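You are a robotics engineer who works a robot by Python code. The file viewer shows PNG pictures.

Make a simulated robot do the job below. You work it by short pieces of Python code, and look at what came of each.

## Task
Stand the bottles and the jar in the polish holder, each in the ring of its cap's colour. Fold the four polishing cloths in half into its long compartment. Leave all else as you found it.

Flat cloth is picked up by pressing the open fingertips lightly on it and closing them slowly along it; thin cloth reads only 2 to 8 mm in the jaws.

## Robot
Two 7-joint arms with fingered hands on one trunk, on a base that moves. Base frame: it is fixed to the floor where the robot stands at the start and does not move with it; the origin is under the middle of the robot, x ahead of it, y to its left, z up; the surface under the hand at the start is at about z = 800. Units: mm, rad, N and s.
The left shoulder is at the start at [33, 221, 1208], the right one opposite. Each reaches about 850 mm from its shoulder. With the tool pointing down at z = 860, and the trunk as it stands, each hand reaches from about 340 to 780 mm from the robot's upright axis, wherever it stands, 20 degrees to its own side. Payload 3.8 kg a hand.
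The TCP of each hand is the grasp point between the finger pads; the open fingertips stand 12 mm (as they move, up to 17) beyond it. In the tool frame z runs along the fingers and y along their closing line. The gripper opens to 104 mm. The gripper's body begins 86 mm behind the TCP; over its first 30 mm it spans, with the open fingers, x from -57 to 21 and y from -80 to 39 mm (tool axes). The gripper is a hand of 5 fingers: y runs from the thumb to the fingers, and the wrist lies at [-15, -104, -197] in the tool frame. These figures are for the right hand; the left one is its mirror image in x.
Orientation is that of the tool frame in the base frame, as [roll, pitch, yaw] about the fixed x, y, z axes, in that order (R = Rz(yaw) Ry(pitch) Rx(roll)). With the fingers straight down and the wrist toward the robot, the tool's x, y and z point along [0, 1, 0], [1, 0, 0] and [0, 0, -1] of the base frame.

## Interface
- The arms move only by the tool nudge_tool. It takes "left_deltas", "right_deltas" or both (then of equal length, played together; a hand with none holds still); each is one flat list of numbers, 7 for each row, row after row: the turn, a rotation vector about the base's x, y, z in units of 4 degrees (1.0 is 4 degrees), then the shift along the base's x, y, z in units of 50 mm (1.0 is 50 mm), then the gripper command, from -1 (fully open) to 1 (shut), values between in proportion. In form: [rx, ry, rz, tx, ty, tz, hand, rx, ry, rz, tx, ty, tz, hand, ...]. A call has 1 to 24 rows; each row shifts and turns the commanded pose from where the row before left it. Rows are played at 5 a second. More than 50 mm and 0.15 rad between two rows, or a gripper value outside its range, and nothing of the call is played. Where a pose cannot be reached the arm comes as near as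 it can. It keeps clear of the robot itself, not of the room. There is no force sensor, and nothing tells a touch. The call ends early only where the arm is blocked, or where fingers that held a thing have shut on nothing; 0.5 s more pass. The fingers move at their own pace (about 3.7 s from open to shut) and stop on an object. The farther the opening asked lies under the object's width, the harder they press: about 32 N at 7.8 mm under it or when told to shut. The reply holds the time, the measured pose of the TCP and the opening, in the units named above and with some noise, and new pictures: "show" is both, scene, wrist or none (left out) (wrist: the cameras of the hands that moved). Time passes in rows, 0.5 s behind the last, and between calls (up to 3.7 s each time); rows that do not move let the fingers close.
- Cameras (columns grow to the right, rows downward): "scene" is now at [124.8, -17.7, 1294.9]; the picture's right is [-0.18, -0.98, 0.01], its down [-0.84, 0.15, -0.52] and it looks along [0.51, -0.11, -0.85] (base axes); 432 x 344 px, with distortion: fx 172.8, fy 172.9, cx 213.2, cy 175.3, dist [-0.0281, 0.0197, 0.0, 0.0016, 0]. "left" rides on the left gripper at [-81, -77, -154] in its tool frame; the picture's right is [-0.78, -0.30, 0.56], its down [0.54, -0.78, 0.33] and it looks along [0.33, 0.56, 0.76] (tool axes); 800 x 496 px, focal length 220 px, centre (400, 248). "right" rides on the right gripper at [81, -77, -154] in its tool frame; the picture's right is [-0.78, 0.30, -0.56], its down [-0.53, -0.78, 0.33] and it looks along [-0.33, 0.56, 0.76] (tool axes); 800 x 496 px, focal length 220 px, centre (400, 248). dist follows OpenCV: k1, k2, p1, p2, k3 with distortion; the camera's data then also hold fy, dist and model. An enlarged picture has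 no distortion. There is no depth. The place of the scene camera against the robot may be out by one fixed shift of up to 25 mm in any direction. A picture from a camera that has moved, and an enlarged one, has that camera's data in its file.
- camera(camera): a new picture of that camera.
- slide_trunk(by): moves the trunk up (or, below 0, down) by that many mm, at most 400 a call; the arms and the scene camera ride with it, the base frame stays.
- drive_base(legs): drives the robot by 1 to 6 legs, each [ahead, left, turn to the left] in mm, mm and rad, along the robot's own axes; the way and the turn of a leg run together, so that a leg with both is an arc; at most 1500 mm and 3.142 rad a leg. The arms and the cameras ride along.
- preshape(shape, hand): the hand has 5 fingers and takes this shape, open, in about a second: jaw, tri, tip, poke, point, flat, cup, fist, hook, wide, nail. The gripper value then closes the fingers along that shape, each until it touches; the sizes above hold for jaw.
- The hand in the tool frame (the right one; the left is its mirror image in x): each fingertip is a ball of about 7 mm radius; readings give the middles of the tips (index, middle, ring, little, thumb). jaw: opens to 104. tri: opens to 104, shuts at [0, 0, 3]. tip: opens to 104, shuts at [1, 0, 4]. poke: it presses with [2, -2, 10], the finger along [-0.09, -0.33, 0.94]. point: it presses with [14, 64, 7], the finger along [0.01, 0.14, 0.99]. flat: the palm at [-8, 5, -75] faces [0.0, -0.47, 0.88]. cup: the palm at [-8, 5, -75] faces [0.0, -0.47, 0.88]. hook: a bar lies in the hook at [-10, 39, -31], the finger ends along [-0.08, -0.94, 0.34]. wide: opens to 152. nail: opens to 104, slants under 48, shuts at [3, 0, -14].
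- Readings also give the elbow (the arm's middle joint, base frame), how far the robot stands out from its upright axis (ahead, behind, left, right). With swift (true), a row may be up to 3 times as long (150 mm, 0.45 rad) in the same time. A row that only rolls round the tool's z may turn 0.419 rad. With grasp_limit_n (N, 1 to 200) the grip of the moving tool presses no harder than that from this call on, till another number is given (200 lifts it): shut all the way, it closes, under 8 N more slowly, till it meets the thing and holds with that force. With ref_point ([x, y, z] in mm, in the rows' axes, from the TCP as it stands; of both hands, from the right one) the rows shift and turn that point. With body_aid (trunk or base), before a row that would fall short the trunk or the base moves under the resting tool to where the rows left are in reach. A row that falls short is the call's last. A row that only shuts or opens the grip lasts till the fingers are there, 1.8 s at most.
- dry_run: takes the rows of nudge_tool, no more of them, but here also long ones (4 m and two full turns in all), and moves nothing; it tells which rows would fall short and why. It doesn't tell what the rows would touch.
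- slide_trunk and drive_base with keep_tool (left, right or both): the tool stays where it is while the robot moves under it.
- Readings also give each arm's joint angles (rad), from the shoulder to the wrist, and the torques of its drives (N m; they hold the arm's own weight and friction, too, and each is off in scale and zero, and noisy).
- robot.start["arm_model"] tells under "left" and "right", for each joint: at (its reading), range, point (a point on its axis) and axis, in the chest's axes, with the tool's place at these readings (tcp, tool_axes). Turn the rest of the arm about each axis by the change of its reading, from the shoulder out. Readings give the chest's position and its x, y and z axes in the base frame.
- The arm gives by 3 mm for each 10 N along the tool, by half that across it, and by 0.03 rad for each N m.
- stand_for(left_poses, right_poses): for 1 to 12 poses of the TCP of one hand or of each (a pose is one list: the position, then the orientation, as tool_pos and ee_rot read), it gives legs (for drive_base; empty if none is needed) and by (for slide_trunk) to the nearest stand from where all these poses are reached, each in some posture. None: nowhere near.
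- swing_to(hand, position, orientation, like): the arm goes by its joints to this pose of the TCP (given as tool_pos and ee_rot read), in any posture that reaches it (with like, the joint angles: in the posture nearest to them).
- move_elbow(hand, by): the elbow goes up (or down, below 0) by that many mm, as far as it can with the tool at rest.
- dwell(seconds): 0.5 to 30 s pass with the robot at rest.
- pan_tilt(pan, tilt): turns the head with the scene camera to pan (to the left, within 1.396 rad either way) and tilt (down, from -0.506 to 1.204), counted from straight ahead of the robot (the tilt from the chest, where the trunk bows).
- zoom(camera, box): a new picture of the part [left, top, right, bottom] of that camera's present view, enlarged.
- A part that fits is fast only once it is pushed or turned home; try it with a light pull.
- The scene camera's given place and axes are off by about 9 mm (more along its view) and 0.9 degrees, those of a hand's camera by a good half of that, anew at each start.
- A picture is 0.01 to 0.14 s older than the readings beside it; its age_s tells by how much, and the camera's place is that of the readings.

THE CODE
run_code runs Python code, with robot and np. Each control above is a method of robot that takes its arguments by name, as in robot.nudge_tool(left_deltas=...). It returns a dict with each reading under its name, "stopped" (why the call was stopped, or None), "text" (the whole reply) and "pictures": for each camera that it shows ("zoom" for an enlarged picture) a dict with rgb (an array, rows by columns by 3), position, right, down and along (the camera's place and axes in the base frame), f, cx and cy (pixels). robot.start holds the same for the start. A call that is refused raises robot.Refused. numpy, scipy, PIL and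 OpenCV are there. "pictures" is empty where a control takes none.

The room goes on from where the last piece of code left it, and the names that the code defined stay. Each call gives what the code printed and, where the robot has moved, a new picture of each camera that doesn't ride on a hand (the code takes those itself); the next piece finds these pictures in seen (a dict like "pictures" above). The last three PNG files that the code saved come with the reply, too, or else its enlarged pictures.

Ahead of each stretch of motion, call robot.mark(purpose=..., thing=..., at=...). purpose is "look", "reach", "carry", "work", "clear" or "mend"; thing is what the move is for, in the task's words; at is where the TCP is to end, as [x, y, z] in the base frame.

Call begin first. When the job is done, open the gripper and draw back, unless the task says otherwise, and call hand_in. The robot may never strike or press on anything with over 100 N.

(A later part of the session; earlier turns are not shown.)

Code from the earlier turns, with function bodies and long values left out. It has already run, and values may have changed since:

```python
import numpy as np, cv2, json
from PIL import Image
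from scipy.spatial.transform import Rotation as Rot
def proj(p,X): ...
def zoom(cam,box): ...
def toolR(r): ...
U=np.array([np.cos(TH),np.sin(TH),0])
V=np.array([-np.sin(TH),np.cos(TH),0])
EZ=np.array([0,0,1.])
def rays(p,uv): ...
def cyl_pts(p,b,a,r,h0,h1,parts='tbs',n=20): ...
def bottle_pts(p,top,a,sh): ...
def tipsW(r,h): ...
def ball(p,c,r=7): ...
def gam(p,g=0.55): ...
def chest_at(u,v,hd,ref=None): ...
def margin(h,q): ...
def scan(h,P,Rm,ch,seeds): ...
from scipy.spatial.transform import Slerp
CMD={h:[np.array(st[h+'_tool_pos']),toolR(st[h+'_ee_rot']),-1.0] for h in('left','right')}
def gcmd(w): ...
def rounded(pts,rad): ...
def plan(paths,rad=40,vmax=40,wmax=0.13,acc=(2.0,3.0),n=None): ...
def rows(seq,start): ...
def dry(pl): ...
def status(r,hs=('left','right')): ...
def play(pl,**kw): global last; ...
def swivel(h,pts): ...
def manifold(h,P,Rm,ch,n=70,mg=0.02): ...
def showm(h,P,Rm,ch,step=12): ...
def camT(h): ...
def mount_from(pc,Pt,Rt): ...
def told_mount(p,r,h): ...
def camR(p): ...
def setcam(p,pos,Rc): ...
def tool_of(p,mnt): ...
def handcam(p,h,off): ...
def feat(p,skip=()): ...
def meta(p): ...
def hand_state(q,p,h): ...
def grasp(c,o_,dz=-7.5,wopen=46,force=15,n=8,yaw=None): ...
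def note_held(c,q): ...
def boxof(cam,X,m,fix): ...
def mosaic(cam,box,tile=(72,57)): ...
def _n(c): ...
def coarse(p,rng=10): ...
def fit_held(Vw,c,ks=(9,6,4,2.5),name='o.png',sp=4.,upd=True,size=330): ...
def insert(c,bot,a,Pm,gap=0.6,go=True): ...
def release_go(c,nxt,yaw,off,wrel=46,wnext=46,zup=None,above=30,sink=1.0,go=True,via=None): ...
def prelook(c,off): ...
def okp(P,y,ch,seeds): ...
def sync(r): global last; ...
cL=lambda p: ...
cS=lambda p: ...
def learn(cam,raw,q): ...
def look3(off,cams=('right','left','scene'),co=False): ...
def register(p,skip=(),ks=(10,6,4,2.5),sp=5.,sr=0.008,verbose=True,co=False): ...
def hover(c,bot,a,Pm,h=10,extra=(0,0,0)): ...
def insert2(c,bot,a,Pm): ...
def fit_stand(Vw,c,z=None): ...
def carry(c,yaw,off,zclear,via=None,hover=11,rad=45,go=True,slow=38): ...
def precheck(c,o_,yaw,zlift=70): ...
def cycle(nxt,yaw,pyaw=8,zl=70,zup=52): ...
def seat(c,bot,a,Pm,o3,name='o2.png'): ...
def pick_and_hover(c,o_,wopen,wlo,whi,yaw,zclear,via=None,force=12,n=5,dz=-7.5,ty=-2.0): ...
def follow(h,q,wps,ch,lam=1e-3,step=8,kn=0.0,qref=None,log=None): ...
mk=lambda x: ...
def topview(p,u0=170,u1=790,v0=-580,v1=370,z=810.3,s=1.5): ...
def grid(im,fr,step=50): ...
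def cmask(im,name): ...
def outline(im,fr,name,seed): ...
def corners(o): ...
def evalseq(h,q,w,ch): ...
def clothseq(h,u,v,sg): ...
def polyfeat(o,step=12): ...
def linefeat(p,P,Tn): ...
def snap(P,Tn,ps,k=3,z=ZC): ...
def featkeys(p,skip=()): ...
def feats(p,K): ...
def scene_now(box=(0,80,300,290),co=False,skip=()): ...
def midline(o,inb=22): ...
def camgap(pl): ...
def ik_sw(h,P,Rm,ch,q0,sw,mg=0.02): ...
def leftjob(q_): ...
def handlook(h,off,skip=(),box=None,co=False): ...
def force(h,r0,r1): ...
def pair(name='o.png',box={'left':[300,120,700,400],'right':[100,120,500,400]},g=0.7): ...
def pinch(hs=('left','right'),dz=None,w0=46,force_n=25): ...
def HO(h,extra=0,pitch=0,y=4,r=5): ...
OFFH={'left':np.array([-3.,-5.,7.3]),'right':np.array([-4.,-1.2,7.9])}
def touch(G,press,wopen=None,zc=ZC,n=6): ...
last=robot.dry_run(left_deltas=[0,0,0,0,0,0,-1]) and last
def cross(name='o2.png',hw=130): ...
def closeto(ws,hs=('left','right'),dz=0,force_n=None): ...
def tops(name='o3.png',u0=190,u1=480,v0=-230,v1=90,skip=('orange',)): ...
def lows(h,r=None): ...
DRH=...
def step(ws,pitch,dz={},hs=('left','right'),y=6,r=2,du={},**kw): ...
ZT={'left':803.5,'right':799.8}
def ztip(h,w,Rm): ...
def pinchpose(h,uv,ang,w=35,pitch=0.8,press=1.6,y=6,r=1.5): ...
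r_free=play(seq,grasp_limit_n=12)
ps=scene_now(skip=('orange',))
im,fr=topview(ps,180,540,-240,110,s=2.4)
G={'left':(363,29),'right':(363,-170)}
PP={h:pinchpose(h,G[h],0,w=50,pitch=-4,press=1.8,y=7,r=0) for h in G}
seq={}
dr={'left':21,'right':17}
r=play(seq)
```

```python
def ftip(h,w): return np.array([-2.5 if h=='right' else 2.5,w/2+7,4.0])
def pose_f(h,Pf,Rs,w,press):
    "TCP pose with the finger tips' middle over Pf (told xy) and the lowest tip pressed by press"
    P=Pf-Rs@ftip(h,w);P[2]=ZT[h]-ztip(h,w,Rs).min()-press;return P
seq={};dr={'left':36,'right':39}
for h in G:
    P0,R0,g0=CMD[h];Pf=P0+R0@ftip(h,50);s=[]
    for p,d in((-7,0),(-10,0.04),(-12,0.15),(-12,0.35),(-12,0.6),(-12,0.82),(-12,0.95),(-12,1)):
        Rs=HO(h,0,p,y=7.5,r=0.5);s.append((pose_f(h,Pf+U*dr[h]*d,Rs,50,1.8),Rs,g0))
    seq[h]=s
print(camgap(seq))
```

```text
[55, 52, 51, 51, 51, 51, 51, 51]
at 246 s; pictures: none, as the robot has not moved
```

```python
robot.mark(purpose='mend',thing='orange polishing cloth',at=[float(x) for x in seq['right'][-1][0]])
r=play(seq)
for h in G: print(h,'force',force(h,r_free,r).round(1),lows(h))
tops(u0=220,u1=510);cross(hw=150)
ps=scene_now(skip=('orange',))
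im,fr=topview(ps,180,540,-240,110,s=2.4)
Image.fromarray(grid(im,fr)).save('o.png')
```

```text
left [376.3, 71.1, 821.1] err [-0.4 -0.8  1.6] [-0.1 -0.2 -0.2] open 50.0 elbow [59.1, 254.8, 1160.0] q [1.166, 1.311, -1.569, 2.014, 0.922, -0.866, 0.799] tq [7.59, 3.36, 5.7, -0.57, -1.05, 0.66, 0.23]
right [404.5, -130.4, 816.8] err [-1.2 -0.3  1.3] [ 0.1 -0.1  0.1] open 50.2 elbow [222.9, -459.9, 977.8] q [0.698, 0.126, -1.068, 1.627, 0.251, -1.552, 0.955] tq [8.82, -3.31, 3.96, 7.28, -0.72, 0.27, 0.11]
t 248.0 stopped None chest [-22.1, -252.2, 1211.6] base [-11.7, -250.6, 0.103]
left force [-3.8  0.3  3.7] [803.8 803.6 816.7]
right force [-0.5  0.3  1.3] [799.2 799.9 812.1]
reg [0.  0.  0.1] [-0.02  0.19 -0.19] n 80 inl 80 med 0.15
true-told [-2.6 -5.2  7.1] [-0.02  0.19 -0.19]
left tips [[407.0, 18.5, 818.0], [411.8, 34.8, 817.8], [346.6, 32.4, 831.7]]
reg [-2.2 -1.   0.1] [-0.02 -0.36  0.32] n 58 inl 58 med 0.13
true-told [-5.3 -1.4  8.9] [-0.02 -0.36  0.32]
right tips [[413.5, -160.5, 814.9], [415.8, -176.4, 815.6], [351.1, -175.1, 829.2]]
reg [-0.2  0.2 -0.1] [-0.01 -0.01 -0.01] n 586 inl 580 med 0.31
at 248 s; pictures: scene, o3.png, o2.png, o.png
```

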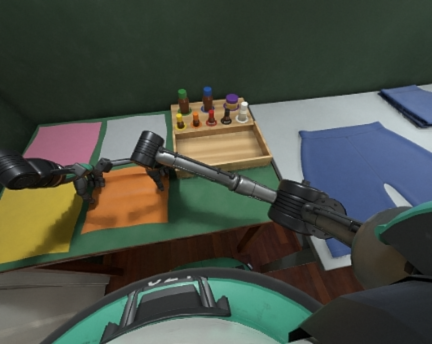

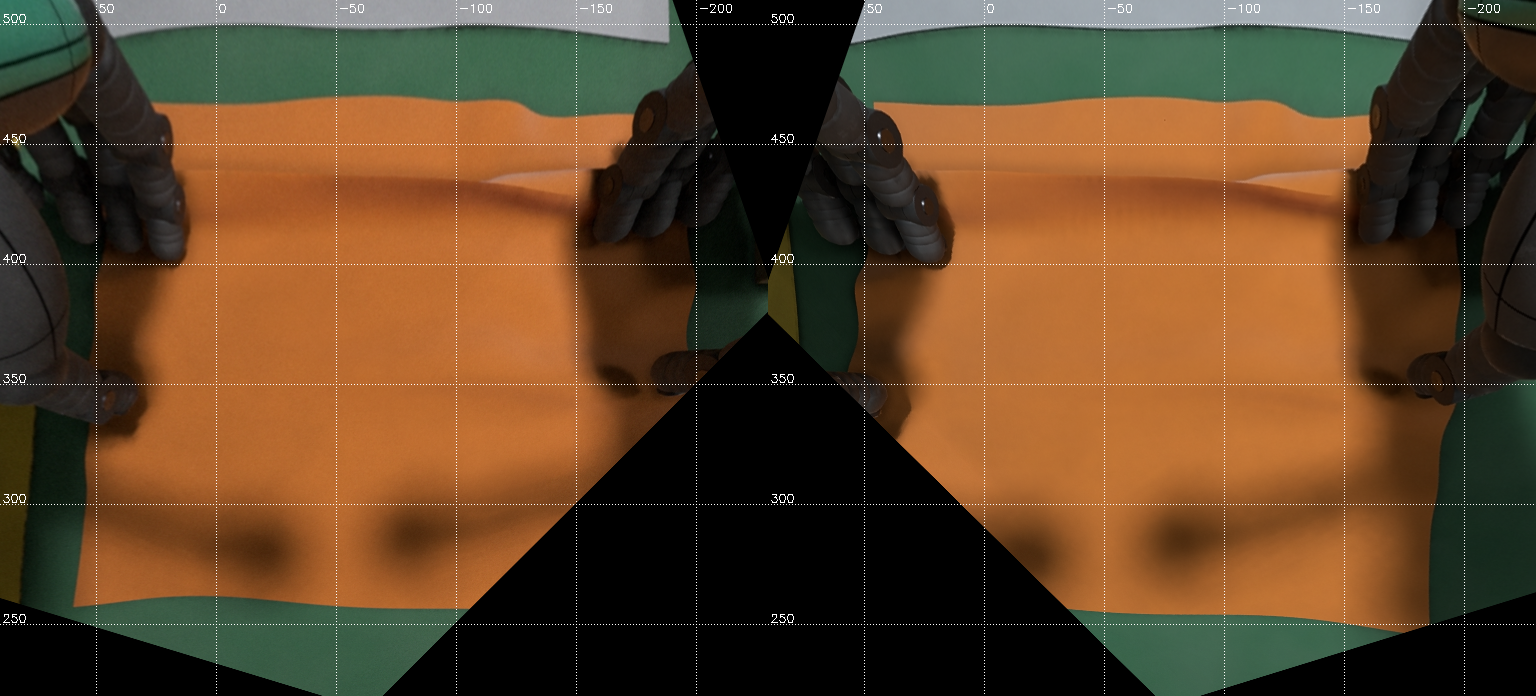

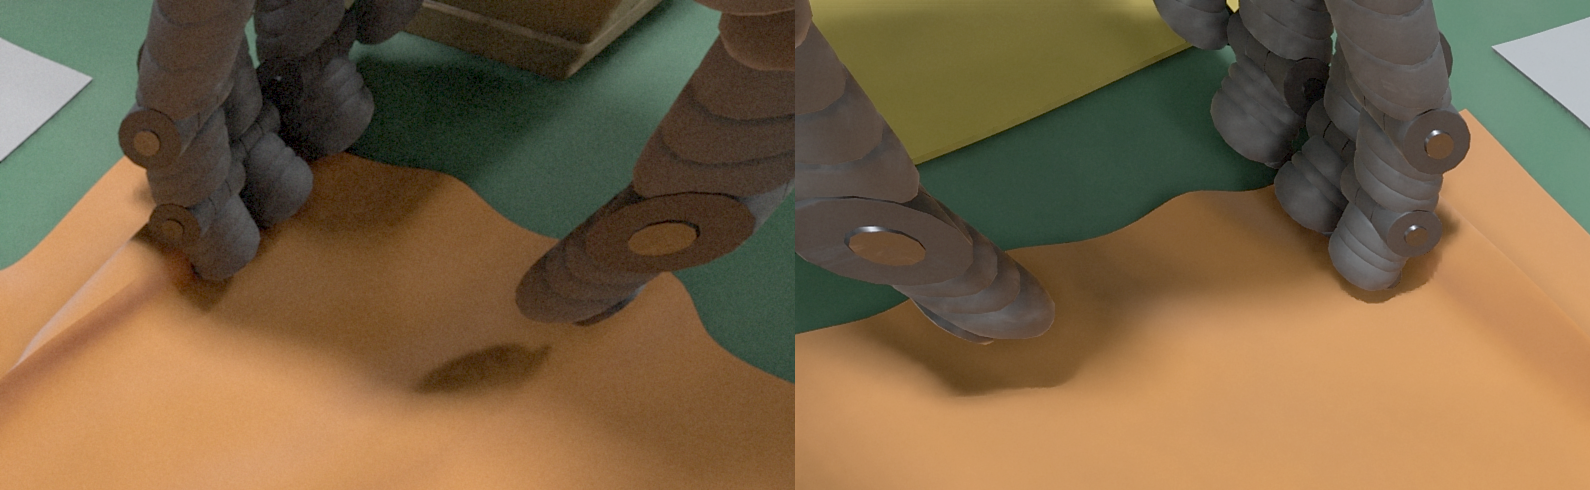

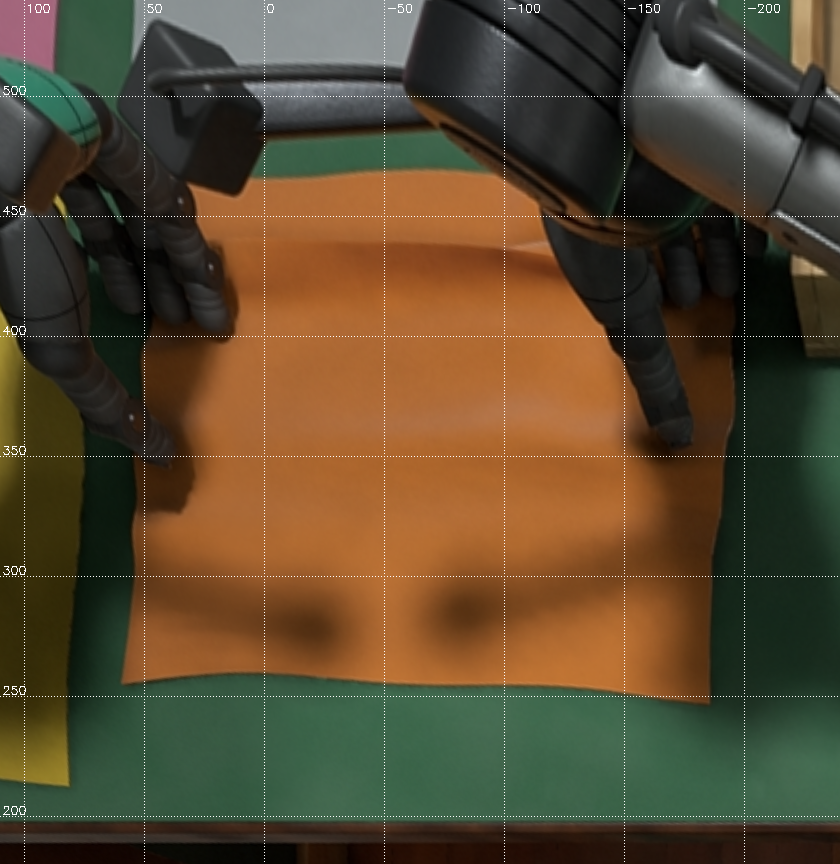

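```python
ang=-2.9
G={'left':(379.5,30),'right':(369.5,-170)}
pt={'left':1.0,'right':0.0};rl={'left':0,'right':0.5}
PP={h:pinchpose(h,G[h],ang,w=32,pitch=pt[h],press=2.2,y=7,r=rl[h]) for h in G}
seq={}
for h in G:
    P,Rs=PP[h];P0,R0,g0=CMD[h];g=gcmd(32)
    sl=Slerp([0,1],Rot.from_matrix([R0,Rs]));A=P0+[0,0,6];B=P+[0,0,7]
    s=[(P0+[0,0,4],R0,g0)]+[(A+(B-A)*t,sl(t).as_matrix(),g) for t in (0.15,0.4,0.65,0.88,1)]
    seq[h]=s;print(h,P,ztip(h,32,Rs),[round(float(x[0][2]+ztip(h,40,x[1]).min()-ZT[h]),1) for x in s])
print(camgap(seq))
robot.mark(purpose='reach',thing='orange polishing cloth',at=[float(x) for x in PP['right'][0]])
r_free=play(seq,grasp_limit_n=16)
r=play({h:[(PP[h][0]+[0,0,3],PP[h][1],gcmd(32)),(PP[h][0],PP[h][1],gcmd(32))] for h in G})
for h in G: print(h,'force',force(h,r_free,r).round(1),lows(h),r[h+'_fingertips'])
tops(u0=220,u1=510);cross(hw=150)
```

```text
left [376.95636102  72.7829922  812.61629114] [-10.90063689 -10.5699013  -11.31629114] [3.3, 5.2, 5.2, 5.2, 5.3, 4.7]
right [ 389.12945994 -131.60632127  808.76093401] [-10.99152425 -10.8347526  -11.16093401] [3.2, 5.1, 5.1, 5.0, 5.0, 4.8]
[51, 52, 54, 55, 57, 58]
left [377.1, 72.2, 819.2] err [ 0.1 -0.6 -0.4] [-0.1  0.2 -0. ] open 31.6 elbow [29.9, 260.9, 1166.0] q [1.063, 1.408, -1.576, 2.112, 0.541, -0.661, 1.026] tq [6.88, 4.82, 5.08, 0.9, -0.85, 0.4, 0.15]
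right [388.5, -131.5, 816.3] err [-0.6  0.1  0.5] [-0.1 -0.1  0.2] open 31.6 elbow [202.0, -480.1, 964.0] q [0.616, 0.19, -1.171, 1.784, -0.007, -1.522, 1.126] tq [7.77, -4.01, 3.85, 8.03, -0.61, 0.26, 0.04]
t 249.8 stopped None chest [-20.9, -251.6, 1211.9] base [-11.7, -250.6, 0.103]
left [377.5, 71.9, 814.6] err [ 0.5 -0.9  2. ] [-0.1  0.1 -0. ] open 31.6 elbow [30.8, 260.1, 1164.0] q [1.054, 1.4, -1.578, 2.1, 0.529, -0.653, 1.035] tq [6.39, 5.36, 4.45, 0.32, -0.52, 0.26, 0.15]
right [388.6, -131.4, 810.8] err [-0.5  0.2  2. ] [ 0.  -0.   0.2] open 31.6 elbow [204.0, -481.1, 965.0] q [0.625, 0.195, -1.187, 1.772, -0.003, -1.506, 1.141] tq [7.36, -3.48, 3.78, 7.02, -0.35, -0.04, 0.02]
t 250.6 stopped None chest [-21.5, -252.2, 1211.5] base [-11.7, -250.6, 0.103]
left force [ 1.3 -0.3  0.7] [803.5 803.8 802.6] [[-4.9, 23.3, 4.4], [11.2, 23.1, 4.1], [27.8, 23.6, 1.2], [41.9, 25.3, -12.2], [0.4, -24.0, 3.7]]
right force [0.2 0.7 1.8] [799.8 799.9 799.6] [[5.3, 22.7, 4.2], [-10.2, 22.9, 4.0], [-27.9, 24.6, -0.4], [-43.1, 25.0, -12.2], [-0.2, -23.7, 3.0]]
reg [-0.1 -0.2  0.5] [ 0.09  0.25 -0.14] n 157 inl 156 med 0.24
true-told [-3.  -5.2  7.5] [ 0.09  0.25 -0.14]
left tips [[401.5, 20.1, 818.1], [404.1, 36.0, 818.3], [355.8, 33.4, 818.0]]
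reg [-0.3 -2.5 -1.8] [ 0.17 -0.48  0.33] n 111 inl 111 med 0.15
true-told [-3.2 -2.1  7.1] [ 0.17 -0.48  0.33]
right tips [[392.4, -164.3, 813.8], [393.7, -179.8, 813.8], [346.5, -173.3, 814.9]]
at 251 s; pictures: scene, o3.png, o2.png
```

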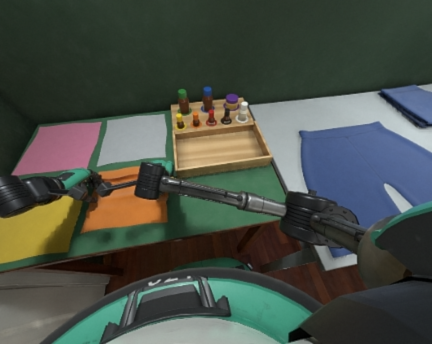

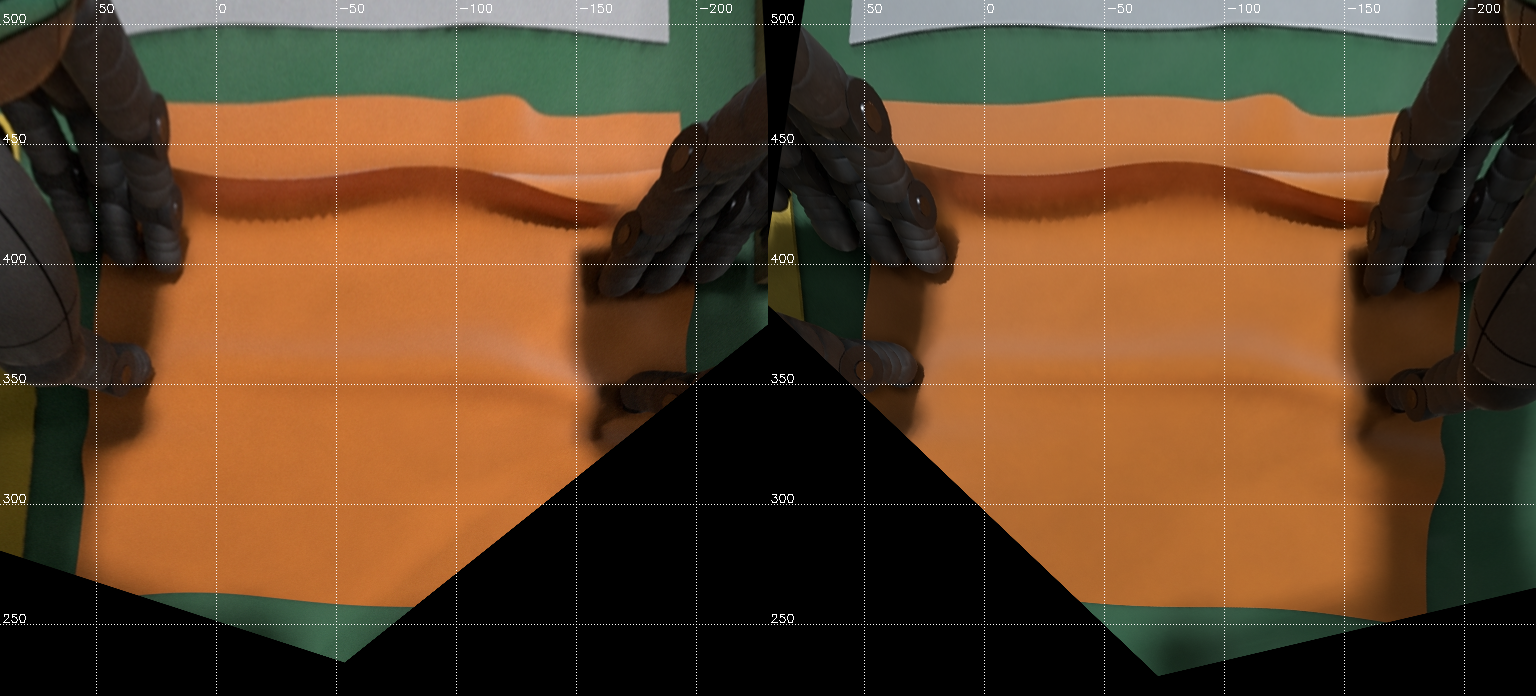

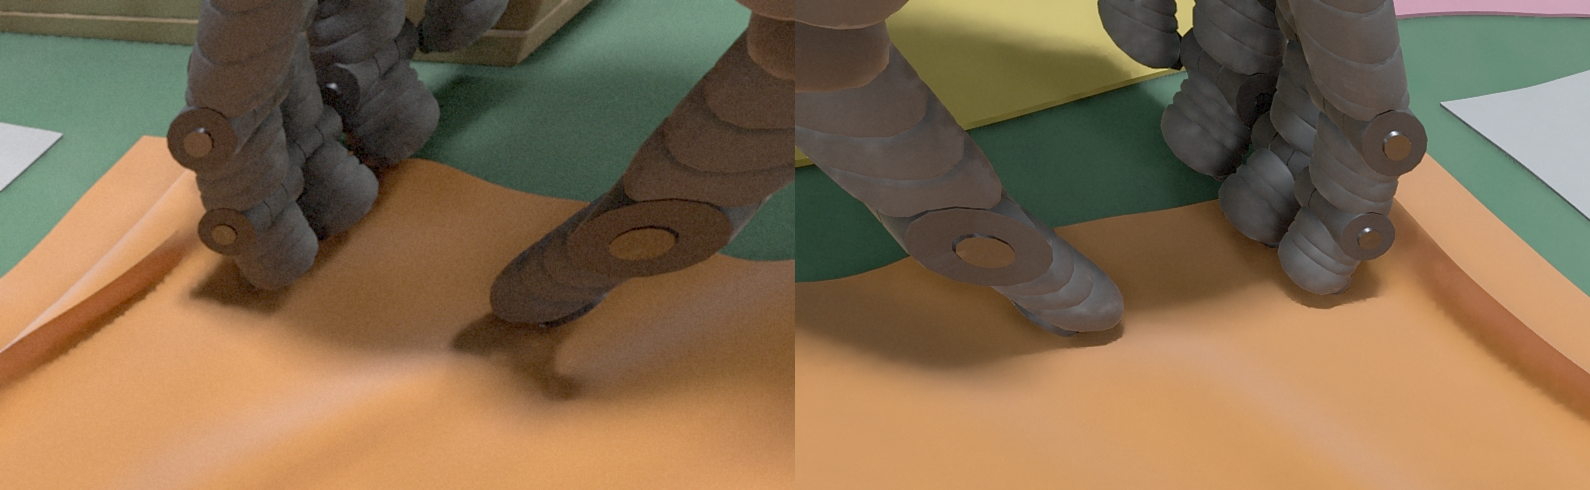

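```python
def creep(ws,pitch=None,du=0,dz=0,hs=('left','right'),**kw):
    "close through the openings ws, one a row, while the hand leans/shifts a little"
    seq={};n=len(ws)
    for h in hs:
        P0,R0,g=CMD[h];f=lambda x:x if np.isscalar(x) else x.get(h,0)
        R1=R0 if pitch is None else HO(h,ang,pitch[h],y=7,r=rl[h]);sl=Slerp([0,1],Rot.from_matrix([R0,R1]))
        seq[h]=[(P0+(U*f(du)+EZ*f(dz))*(i+1)/n+V*0.25*((n-1-i)%2),sl((i+1)/n).as_matrix(),gcmd(w if np.isscalar(w) else w[h])) for i,w in enumerate(ws)]
    r=play(seq,**kw)
    for h in hs: print(h,'force',force(h,r_free,r).round(1),'tips',np.array(r[h+'_fingertips'])[[0,1,4]].tolist(),'lowest',lows(h))
    if r['stopped']: sync(r)
robot.mark(purpose='reach',thing='orange polishing cloth',at=[float(x) for x in CMD['right'][0]])
creep([28,24,20,20])
tops(u0=220,u1=510);cross(hw=150)
```

```text
left [377.7, 72.9, 814.4] err [0.7 0.1 1.8] [-0.1  0.1 -0. ] open 19.2 elbow [30.8, 260.1, 1164.0] q [1.054, 1.4, -1.578, 2.098, 0.527, -0.651, 1.035] tq [5.8, 5.79, 4.44, 0.03, -0.49, 0.26, 0.23]
right [388.4, -131.7, 810.0] err [-0.7 -0.1  1.2] [-0.1 -0.1  0.2] open 15.8 elbow [203.9, -481.0, 964.0] q [0.623, 0.195, -1.187, 1.77, -0.002, -1.506, 1.141] tq [7.59, -3.6, 3.85, 7.77, -0.49, 0.12, 0.08]
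t 252.3 stopped None chest [-21.3, -252.0, 1211.4] base [-11.7, -250.6, 0.103]
left force [ 1.2 -0.3  1.3] tips [[-6.3, 15.7, 4.9], [9.6, 17.0, 3.8], [0.1, -17.3, 3.0]] lowest [802.7 803.8 803.2]
right force [0.2 0.3 0.6] tips [[5.4, 12.1, 2.9], [-10.8, 14.5, 3.0], [0.2, -12.0, 1.2]] lowest [800.2 800.  800.7]
reg [-0.1 -0.1  0.6] [ 0.08  0.26 -0.16] n 158 inl 157 med 0.26
true-told [-2.9 -5.1  7.6] [ 0.08  0.26 -0.16]
left tips [[394.1, 21.1, 817.4], [398.1, 36.5, 818.4], [362.7, 33.1, 818.7]]
reg [-1. -1. -1.] [ 0.06 -0.4   0.17] n 110 inl 107 med 0.27
true-told [-4.3 -1.2  8. ] [ 0.06 -0.4   0.17]
right tips [[380.6, -164.3, 815.1], [384.2, -180.3, 814.9], [356.9, -171.3, 816.8]]
at 252 s; pictures: scene, o3.png, o2.png
```

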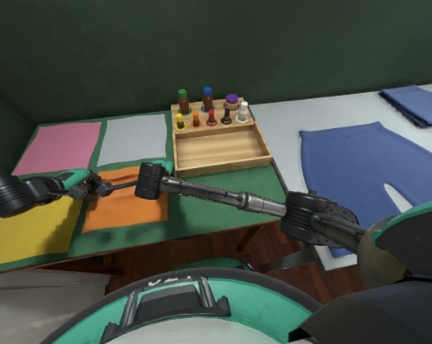

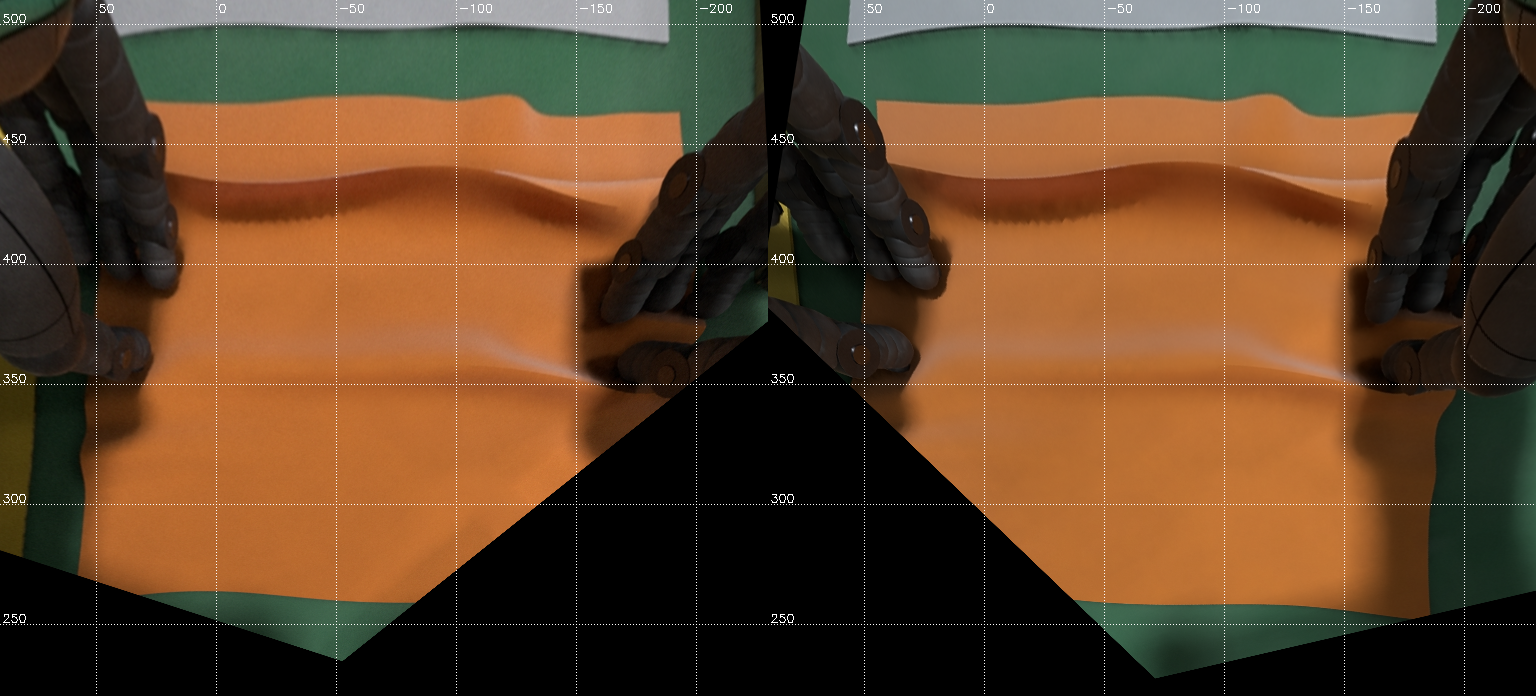

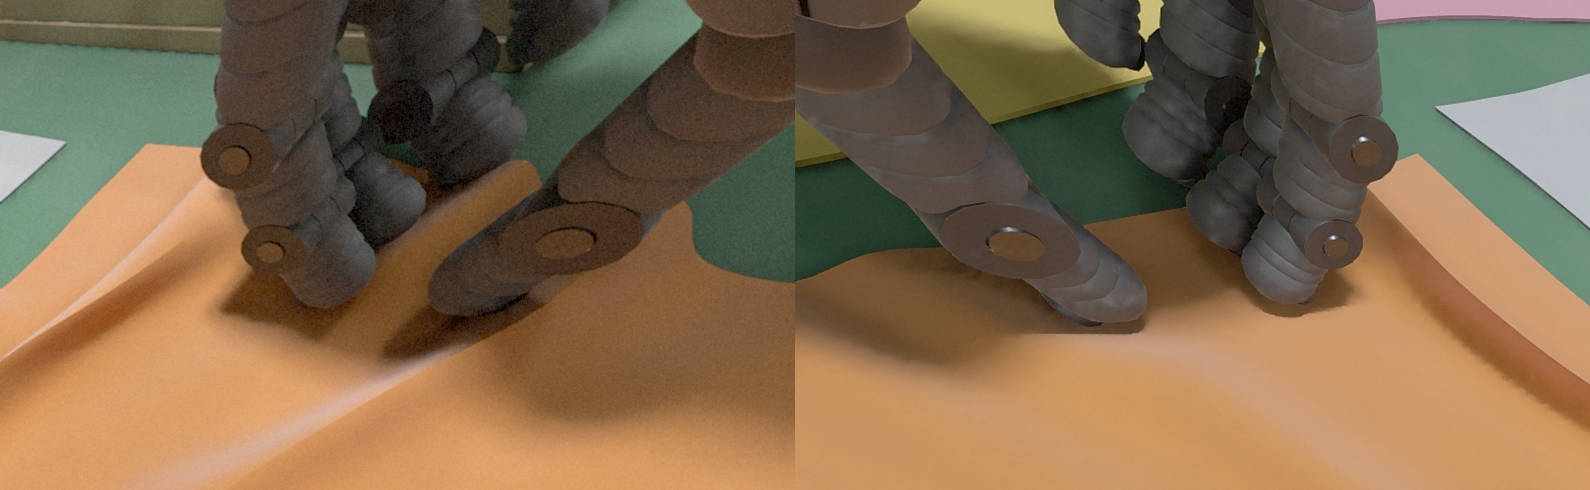

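```python
def avg(n=30):
    rs=[robot.camera(camera='scene') for _ in range(n)];o=dict(rs[-1])
    for h in('left','right'):
        for k in('_tool_pos','_fingertips','_joint angles','_joint torques','_opening'):
            a=np.array([x[h+k] for x in rs],float);o[h+k]=a.mean(0);o[h+k+'_sd']=a.std(0)
        o[h+'_ee_rot']=Rot.from_euler('xyz',[x[h+'_ee_rot'] for x in rs]).mean().as_euler('xyz')
    return o
a=avg()
print(a['time_s'])
for h in G:
    print(h,a[h+'_tool_pos'].round(2),a[h+'_tool_pos_sd'].round(2),a[h+'_fingertips'].round(2).tolist(),a[h+'_fingertips_sd'].mean().round(2),a[h+'_joint torques'].round(2),a[h+'_joint torques_sd'].round(2))
    print(((a[h+'_fingertips']@(DRH[h]@toolR(a[h+'_ee_rot'])).T)[:,2]+a[h+'_tool_pos'][2]-7).round(2))
```

```text
Traceback (most recent call last):
  File "code98", line 9, in <module>
    a=avg()
  File "code98", line 6, in avg
    a=np.array([x[h+k] for x in rs],float);o[h+k]=a.mean(0);o[h+k+'_sd']=a.std(0)
                ~^^^^^
KeyError: 'left_tool_pos'
at 252 s; pictures: none, as the robot has not moved
```

```python
x=robot.camera(camera='left');print(x.keys());print(x['text'])
for i in range(5):
    x=robot.camera(camera='left')['pictures']['left'];print(x['position'],x['along'])
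```

```text
dict_keys(['stopped', 'text', 'taken', 'pictures'])
taken
[292.1  -1.2 968.5] [ 0.5916  0.2888 -0.7527]
[292.1  -1.2 968.5] [ 0.5916  0.2888 -0.7527]
[292.1  -1.2 968.5] [ 0.5916  0.2888 -0.7527]
[292.1  -1.2 968.5] [ 0.5916  0.2888 -0.7527]
[292.1  -1.2 968.5] [ 0.5916  0.2888 -0.7527]
at 252 s; pictures: none, as the robot has not moved
```

```python
def ztip(h,w,Rm):
    t=np.array([[6,w/2+7,4.1],[-11,w/2+7,4.0],[0,-w/2-7.5,3.0]])*([1,1,1] if h=='right' else [-1,1,1])
    return (t@(DRH[h]@Rm).T)[:,2]-[7,7,{'left':6.7,'right':7.6}[h]]
def lows(h,r=None):
    r=r or last;z=(np.array(r[h+'_fingertips'])@(DRH[h]@toolR(r[h+'_ee_rot'])).T)[:,2]+r[h+'_tool_pos'][2]
    return (z-[7,7,7,7,{'left':6.7,'right':7.6}[h]])[[0,1,4]].round(1)
ZT={'left':803.6,'right':800.0}
G={'left':(380,30),'right':(371,-170)}
pt={'left':2.3,'right':0.4};rl={'left':0.3,'right':0.5}
PP={h:pinchpose(h,G[h],ang,w=36,pitch=pt[h],press=2.2,y=7,r=rl[h]) for h in G}
seq={}
for h in G:
    P,Rs=PP[h];P0,R0,g0=CMD[h];g=gcmd(36);print(h,P,ztip(h,36,Rs))
    sl=Slerp([0,1],Rot.from_matrix([R0,Rs]));A=P0+[0,0,10];B=P+[0,0,9]
    seq[h]=[(P0+[0,0,6],R0,g0),(A,R0,g0)]+[(A+(B-A)*t,sl(t).as_matrix(),g) for t in (0.25,0.5,0.75,1)]
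print(camgap(seq))
robot.mark(purpose='mend',thing='orange polishing cloth',at=[float(x) for x in PP['right'][0]])
r_free=play(seq)
cross(hw=150);tops(u0=220,u1=510)
```

```text
left [377.4538631   72.83290891 812.01991663] [-10.17293898 -10.1311951  -10.61991663]
right [ 390.62196619 -131.45657115  808.75244258] [-10.70300301 -10.74621606 -10.95244258]
[58, 58, 58, 59, 59, 59]
left [378.1, 72.7, 820.6] err [ 0.6 -0.1 -0.4] [0.2 0.1 0.1] open 36.4 elbow [27.0, 260.9, 1166.9] q [1.049, 1.419, -1.569, 2.121, 0.496, -0.646, 1.061] tq [6.73, 6.0, 5.7, 0.91, -0.77, 0.63, 0.19]
right [390.0, -131.4, 817.6] err [-0.6  0.1 -0.2] [ 0.2 -0.1  0.1] open 34.8 elbow [205.2, -482.0, 964.8] q [0.627, 0.199, -1.18, 1.789, -0.003, -1.515, 1.138] tq [7.63, -3.81, 4.25, 8.8, -0.78, 0.26, 0.12]
t 253.9 stopped None chest [-20.9, -251.7, 1211.5] base [-11.7, -250.6, 0.103]
reg [-0.   0.1  0.7] [ 0.06  0.25 -0.18] n 161 inl 161 med 0.26
true-told [-2.8 -5.   7.6] [ 0.06  0.25 -0.18]
left tips [[403.6, 19.7, 825.7], [407.7, 36.3, 825.3], [355.2, 34.1, 824.3]]
reg [-0.4 -2.1 -2. ] [ 0.14 -0.47  0.28] n 123 inl 123 med 0.15
true-told [-3.4 -1.9  7. ] [ 0.14 -0.47  0.28]
right tips [[394.6, -163.8, 820.8], [397.2, -180.9, 820.7], [344.8, -173.1, 821.4]]
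at 254 s; pictures: scene, o2.png, o3.png
```

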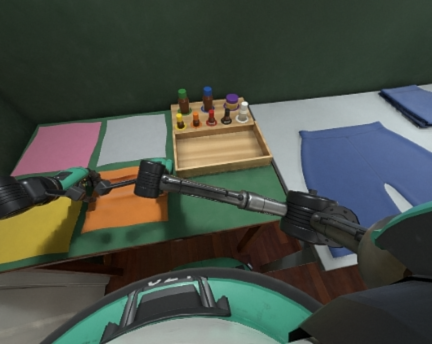

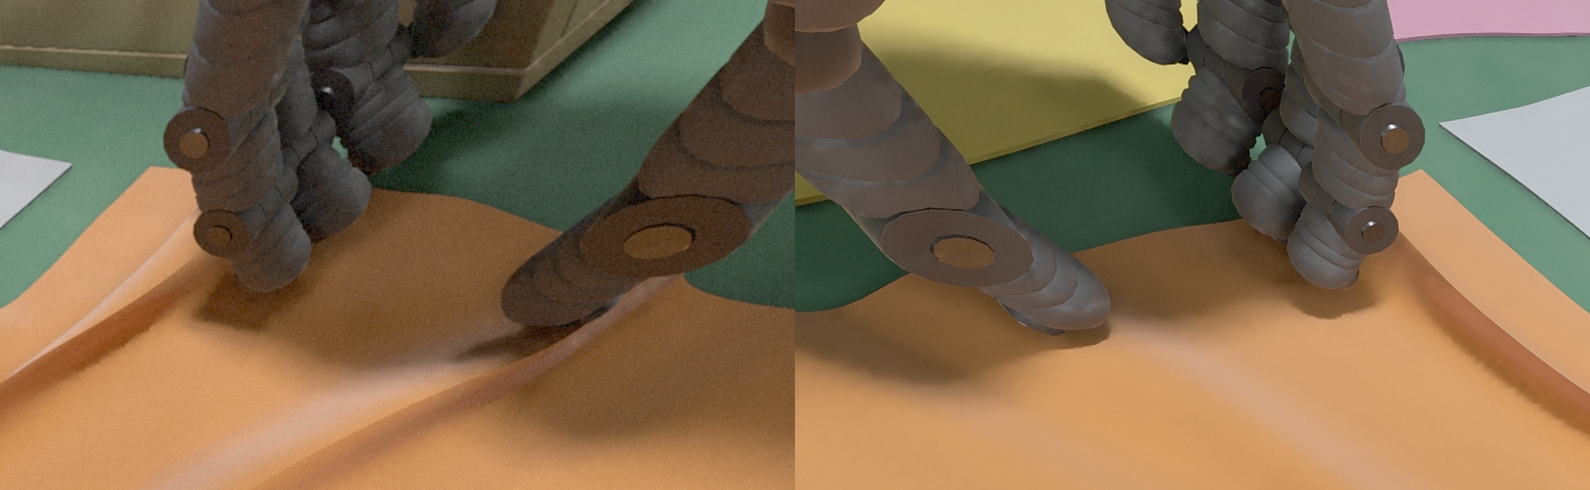

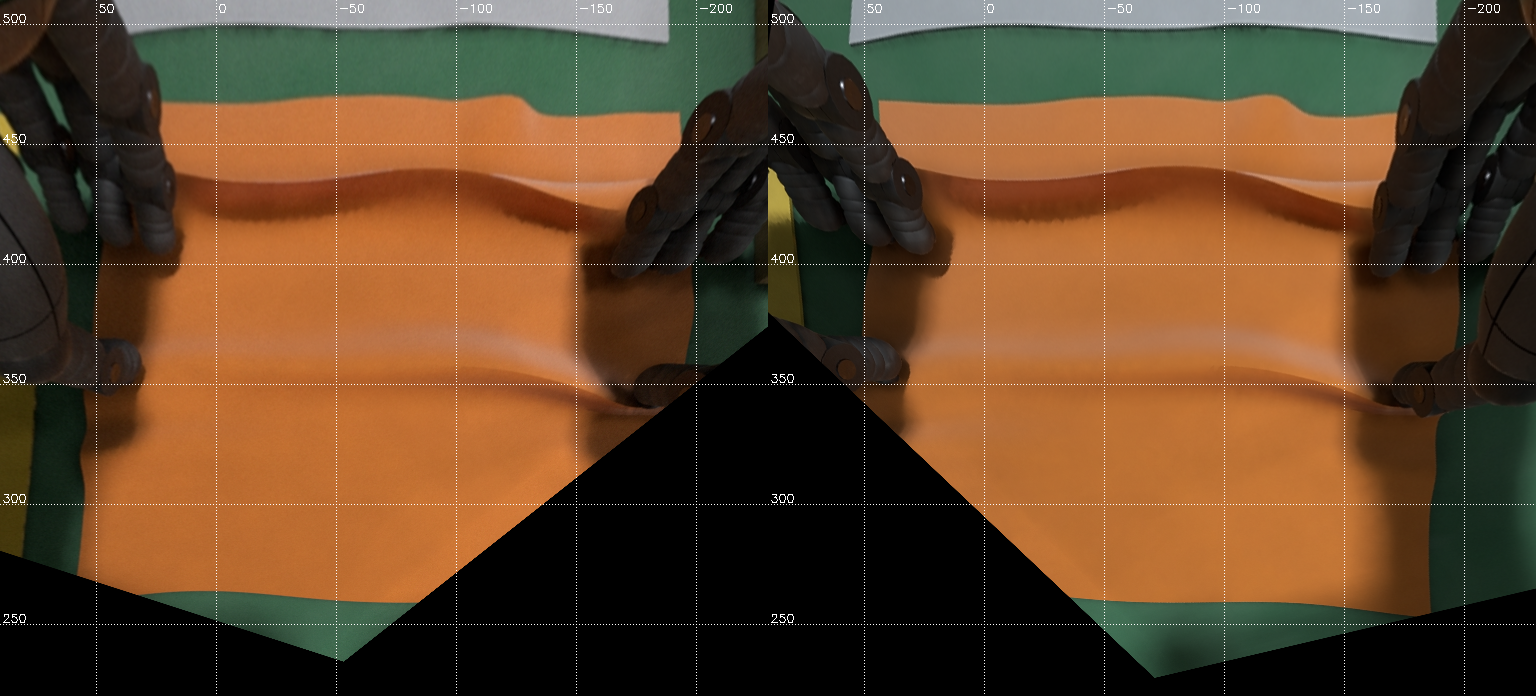

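```python
robot.mark(purpose='reach',thing='orange polishing cloth',at=[float(x) for x in PP['right'][0]])
r=play({h:[(PP[h][0]+[0,0,4],PP[h][1],gcmd(36)),(PP[h][0]+[0,0,1],PP[h][1],gcmd(36)),(PP[h][0],PP[h][1],gcmd(36))] for h in G})
for h in G: print(h,'force',force(h,r_free,r).round(1),lows(h),r[h+'_fingertips'])
creep([32,28,24,24],pitch={'left':2.6,'right':0.9})
tops(u0=220,u1=510);cross(hw=150)
```

```text
left [377.8, 72.2, 815.2] err [ 0.3 -0.6  3.2] [0.2 0.2 0.1] open 35.2 elbow [29.0, 259.9, 1164.0] q [1.037, 1.407, -1.571, 2.105, 0.482, -0.641, 1.07] tq [5.4, 4.37, 3.39, -0.41, -0.26, 0.11, 0.14]
right [389.8, -131.5, 811.0] err [-0.8 -0.   2.2] [ 0.4 -0.   0.3] open 35.0 elbow [203.0, -482.0, 963.9] q [0.618, 0.199, -1.183, 1.775, -0.009, -1.494, 1.141] tq [6.97, -3.01, 3.63, 6.73, -0.34, -0.07, 0.02]
t 255.1 stopped None chest [-21.9, -252.2, 1211.4] base [-11.7, -250.6, 0.103]
left force [-1.5  0.3  7.8] [805.5 805.1 804.2] [[-6.0, 24.7, 3.5], [11.0, 25.9, 3.9], [28.3, 26.6, 1.6], [42.1, 27.5, -12.7], [2.0, -26.3, 3.4]]
right force [-0.3  0.3  4.3] [800.4 800.2 800.6] [[5.7, 23.7, 4.1], [-11.6, 25.0, 4.0], [-26.6, 24.6, 0.9], [-43.6, 28.3, -12.4], [0.3, -24.9, 2.4]]
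STOPPED time_s: 256.9
left_tool_pos: [379.1, 71.6, 815.3]
left_ee_rot: [3.096, 0.002, 1.499]
left_opening: 23.6
left_shape: jaw
left_fingertips: [[-6.0, 18.5, 4.0], [11.7, 21.4, 5.6], [28.3, 18.9, 1.1], [42.5, 21.5, -12.6], [0.6, -20.3, 2.9]]
left_joint angles: [1.031, 1.408, -1.569, 2.108, 0.461, -0.637, 1.087]
left_joint torques: [5.67, 5.42, 3.9, 0.03, -0.12, -0.02, 0.03]
left_elbow: [29.0, 259.9, 1164.0]
right_tool_pos: [390.3, -131.6, 810.1]
right_ee_rot: [3.124, -0.011, 1.747]
right_opening: 15.4
right_shape: jaw
right_fingertips: [[5.9, 12.7, 3.3], [-10.9, 14.5, 2.8], [-26.5, 10.1, 0.6], [-42.9, 11.2, -12.0], [0.6, -10.2, 1.9]]
right_joint angles: [0.618, 0.201, -1.189, 1.775, -0.023, -1.494, 1.145]
right_joint torques: [7.2, -3.49, 3.62, 7.13, -0.33, -0.02, 0.03]
right_elbow: [202.0, -483.1, 963.0]
left joints allow a turn about the tool's z of: [0.175, -2.269]
right joints allow a turn about the tool's z of: [0.873, -3.84]
trunk travel left (down, up): [-283.0, 173.0]
robot x, y, heading: [-11.6, -250.6, 0.103]
stands out: [480.0, 350.0, 570.0, 330.0]
chest position: [-20.9, -251.9, 1211.5]
chest axes: [[0.9915, 0.1023, -0.0806], [-0.1027, 0.9947, 0.0002], [0.0802, 0.0081, 0.9967]]
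head pan, tilt: [-0.185, 0.941]
stopped in row 4 (left hand): the held thing left the tool; the commanded pose is now the measured one
left [379.1, 71.6, 815.3] err [ 1.6 -1.2  3.3] [ 0.2 -0.   0.1] open 23.6 elbow [29.0, 259.9, 1164.0] q [1.031, 1.408, -1.569, 2.108, 0.461, -0.637, 1.087] tq [5.67, 5.42, 3.9, 0.03, -0.12, -0.02, 0.03]
right [390.3, -131.6, 810.1] err [-0.3 -0.1  1.3] [ 0.1 -0.1  0.3] open 15.4 elbow [202.0, -483.1, 963.0] q [0.618, 0.201, -1.189, 1.775, -0.023, -1.494, 1.145] tq [7.2, -3.49, 3.62, 7.13, -0.33, -0.02, 0.03]
t 256.9 stopped stopped in row 4 (left hand): the held thing left the tool; the commanded pose is now the measured one chest [-20.9, -251.9, 1211.5] base [-11.6, -250.6, 0.103]
left force [ 2.1 -0.7  3.4] tips [[-6.0, 18.5, 4.0], [11.7, 21.4, 5.6], [0.6, -20.3, 2.9]] lowest [805.1 803.6 804.9]
right force [0.2 0.2 3.3] tips [[5.9, 12.7, 3.3], [-10.9, 14.5, 2.8], [0.6, -10.2, 1.9]] lowest [800.2 800.5 800.4]
left [379.1, 71.6, 815.3] err [0. 0. 0.] [0. 0. 0.] open 23.6 elbow [29.0, 259.9, 1164.0] q [1.031, 1.408, -1.569, 2.108, 0.461, -0.637, 1.087] tq [5.67, 5.42, 3.9, 0.03, -0.12, -0.02, 0.03]
right [390.3, -131.6, 810.1] err [0. 0. 0.] [0. 0. 0.] open 15.4 elbow [202.0, -483.1, 963.0] q [0.618, 0.201, -1.189, 1.775, -0.023, -1.494, 1.145] tq [7.2, -3.49, 3.62, 7.13, -0.33, -0.02, 0.03]
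t 256.9 stopped stopped in row 4 (left hand): the held thing left the tool; the commanded pose is now the measured one chest [-20.9, -251.9, 1211.5] base [-11.6, -250.6, 0.103]
reg [-0.2  0.2  0.5] [ 0.04  0.27 -0.19] n 160 inl 159 med 0.27
true-told [-3.  -5.   7.4] [ 0.04  0.27 -0.19]
left tips [[398.2, 19.6, 819.5], [404.2, 36.5, 818.0], [361.1, 32.7, 818.9]]
reg [-0.4 -2.2 -1.9] [ 0.17 -0.46  0.3 ] n 120 inl 120 med 0.16
true-told [-3.3 -1.9  7.1] [ 0.17 -0.46  0.3 ]
right tips [[384.0, -164.6, 814.2], [387.0, -181.2, 814.5], [361.5, -171.6, 815.1]]
at 257 s; pictures: scene, o3.png, o2.png
```

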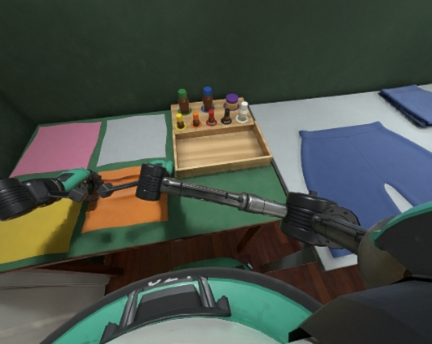

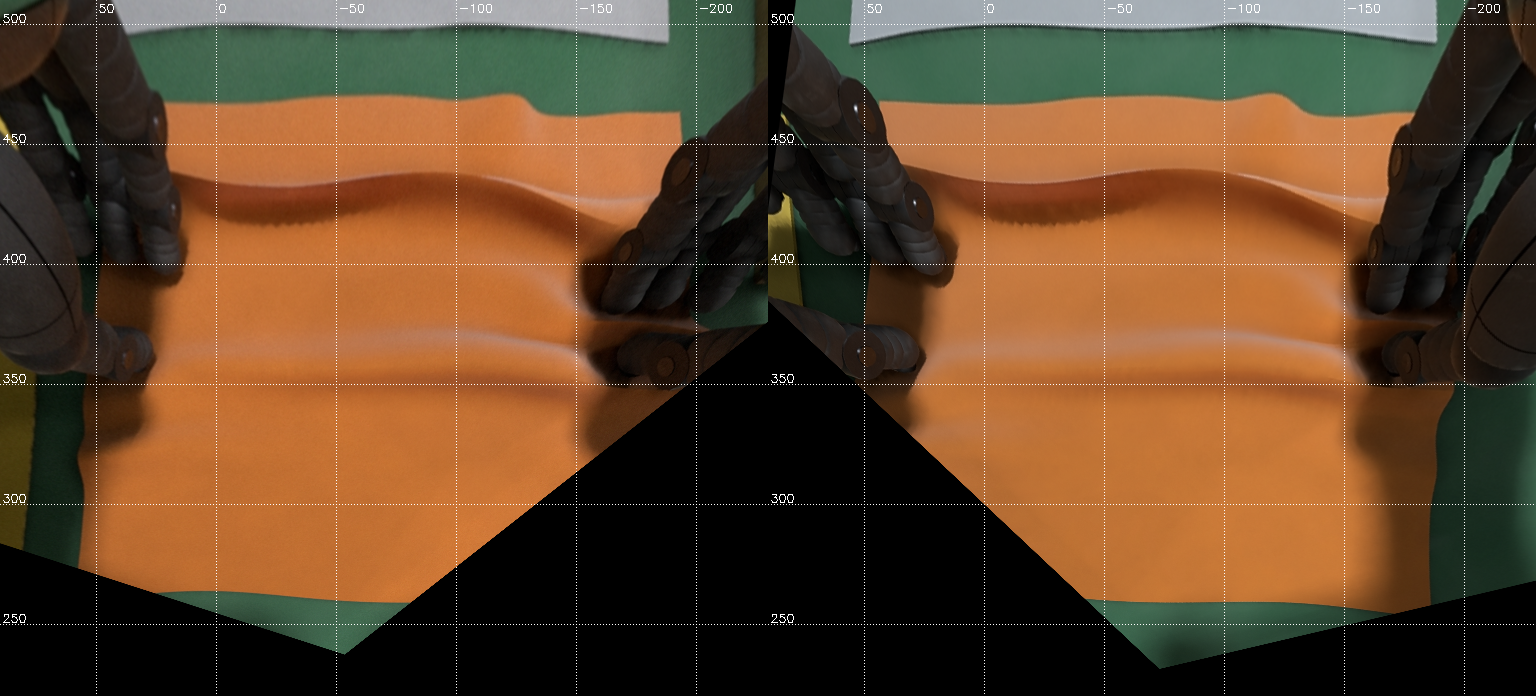

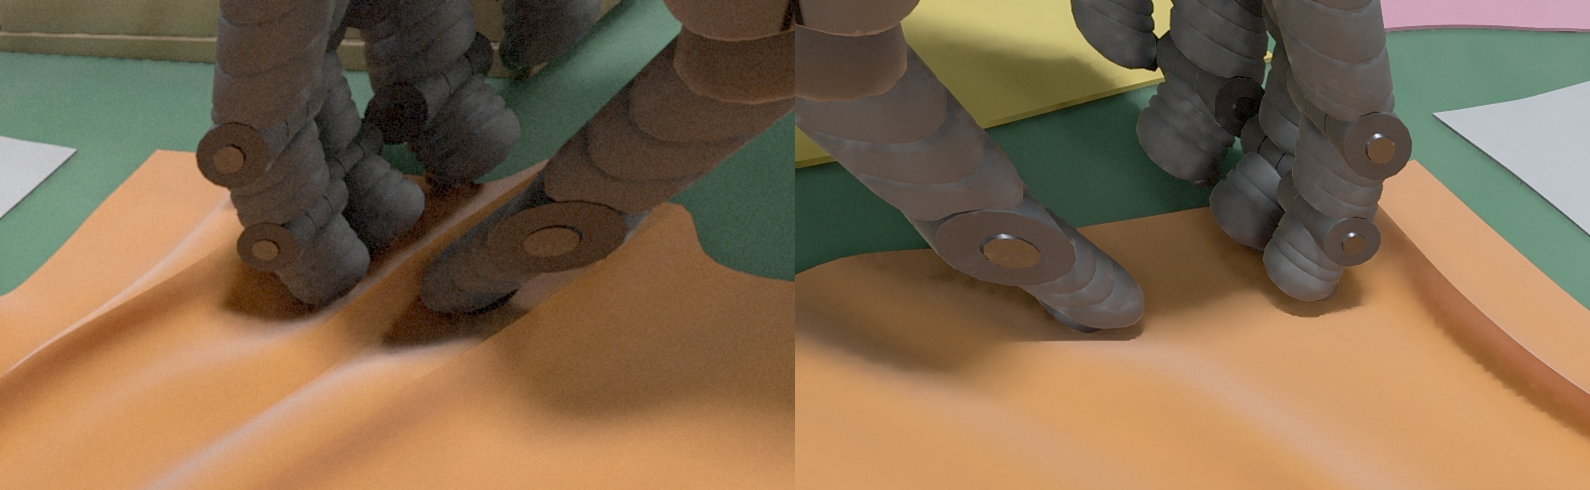

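```python
def tipzoom(cam,h,hw=60,idx=(0,1,4),g=0.5):
    tw=(tipsW(last,h)+OFFH[h])[list(idx)];p0=handcam(robot.camera(camera=cam)['pictures'][cam],cam,OFFH[cam])
    uv=proj(p0,tw);c_=(uv.min(0)+uv.max(0))/2;hh=int(hw*0.62)
    return gam(zoom(cam,[int(c_[0]-hw),int(c_[1]-hh),int(c_[0]+hw),int(c_[1]+hh)]),g)['rgb'][:490,:795]
a1=tipzoom('right','left',70);a2=tipzoom('left','left',70);a3=tipzoom('left','right',70);a4=tipzoom('right','right',70)
f=lambda a:np.pad(a,((0,490-a.shape[0]),(0,795-a.shape[1]),(0,0)))
Image.fromarray(np.vstack([np.hstack([f(a1),f(a2)]),np.hstack([f(a3),f(a4)])])).save('o.png')
```

```text
at 257 s; pictures: o.png
```

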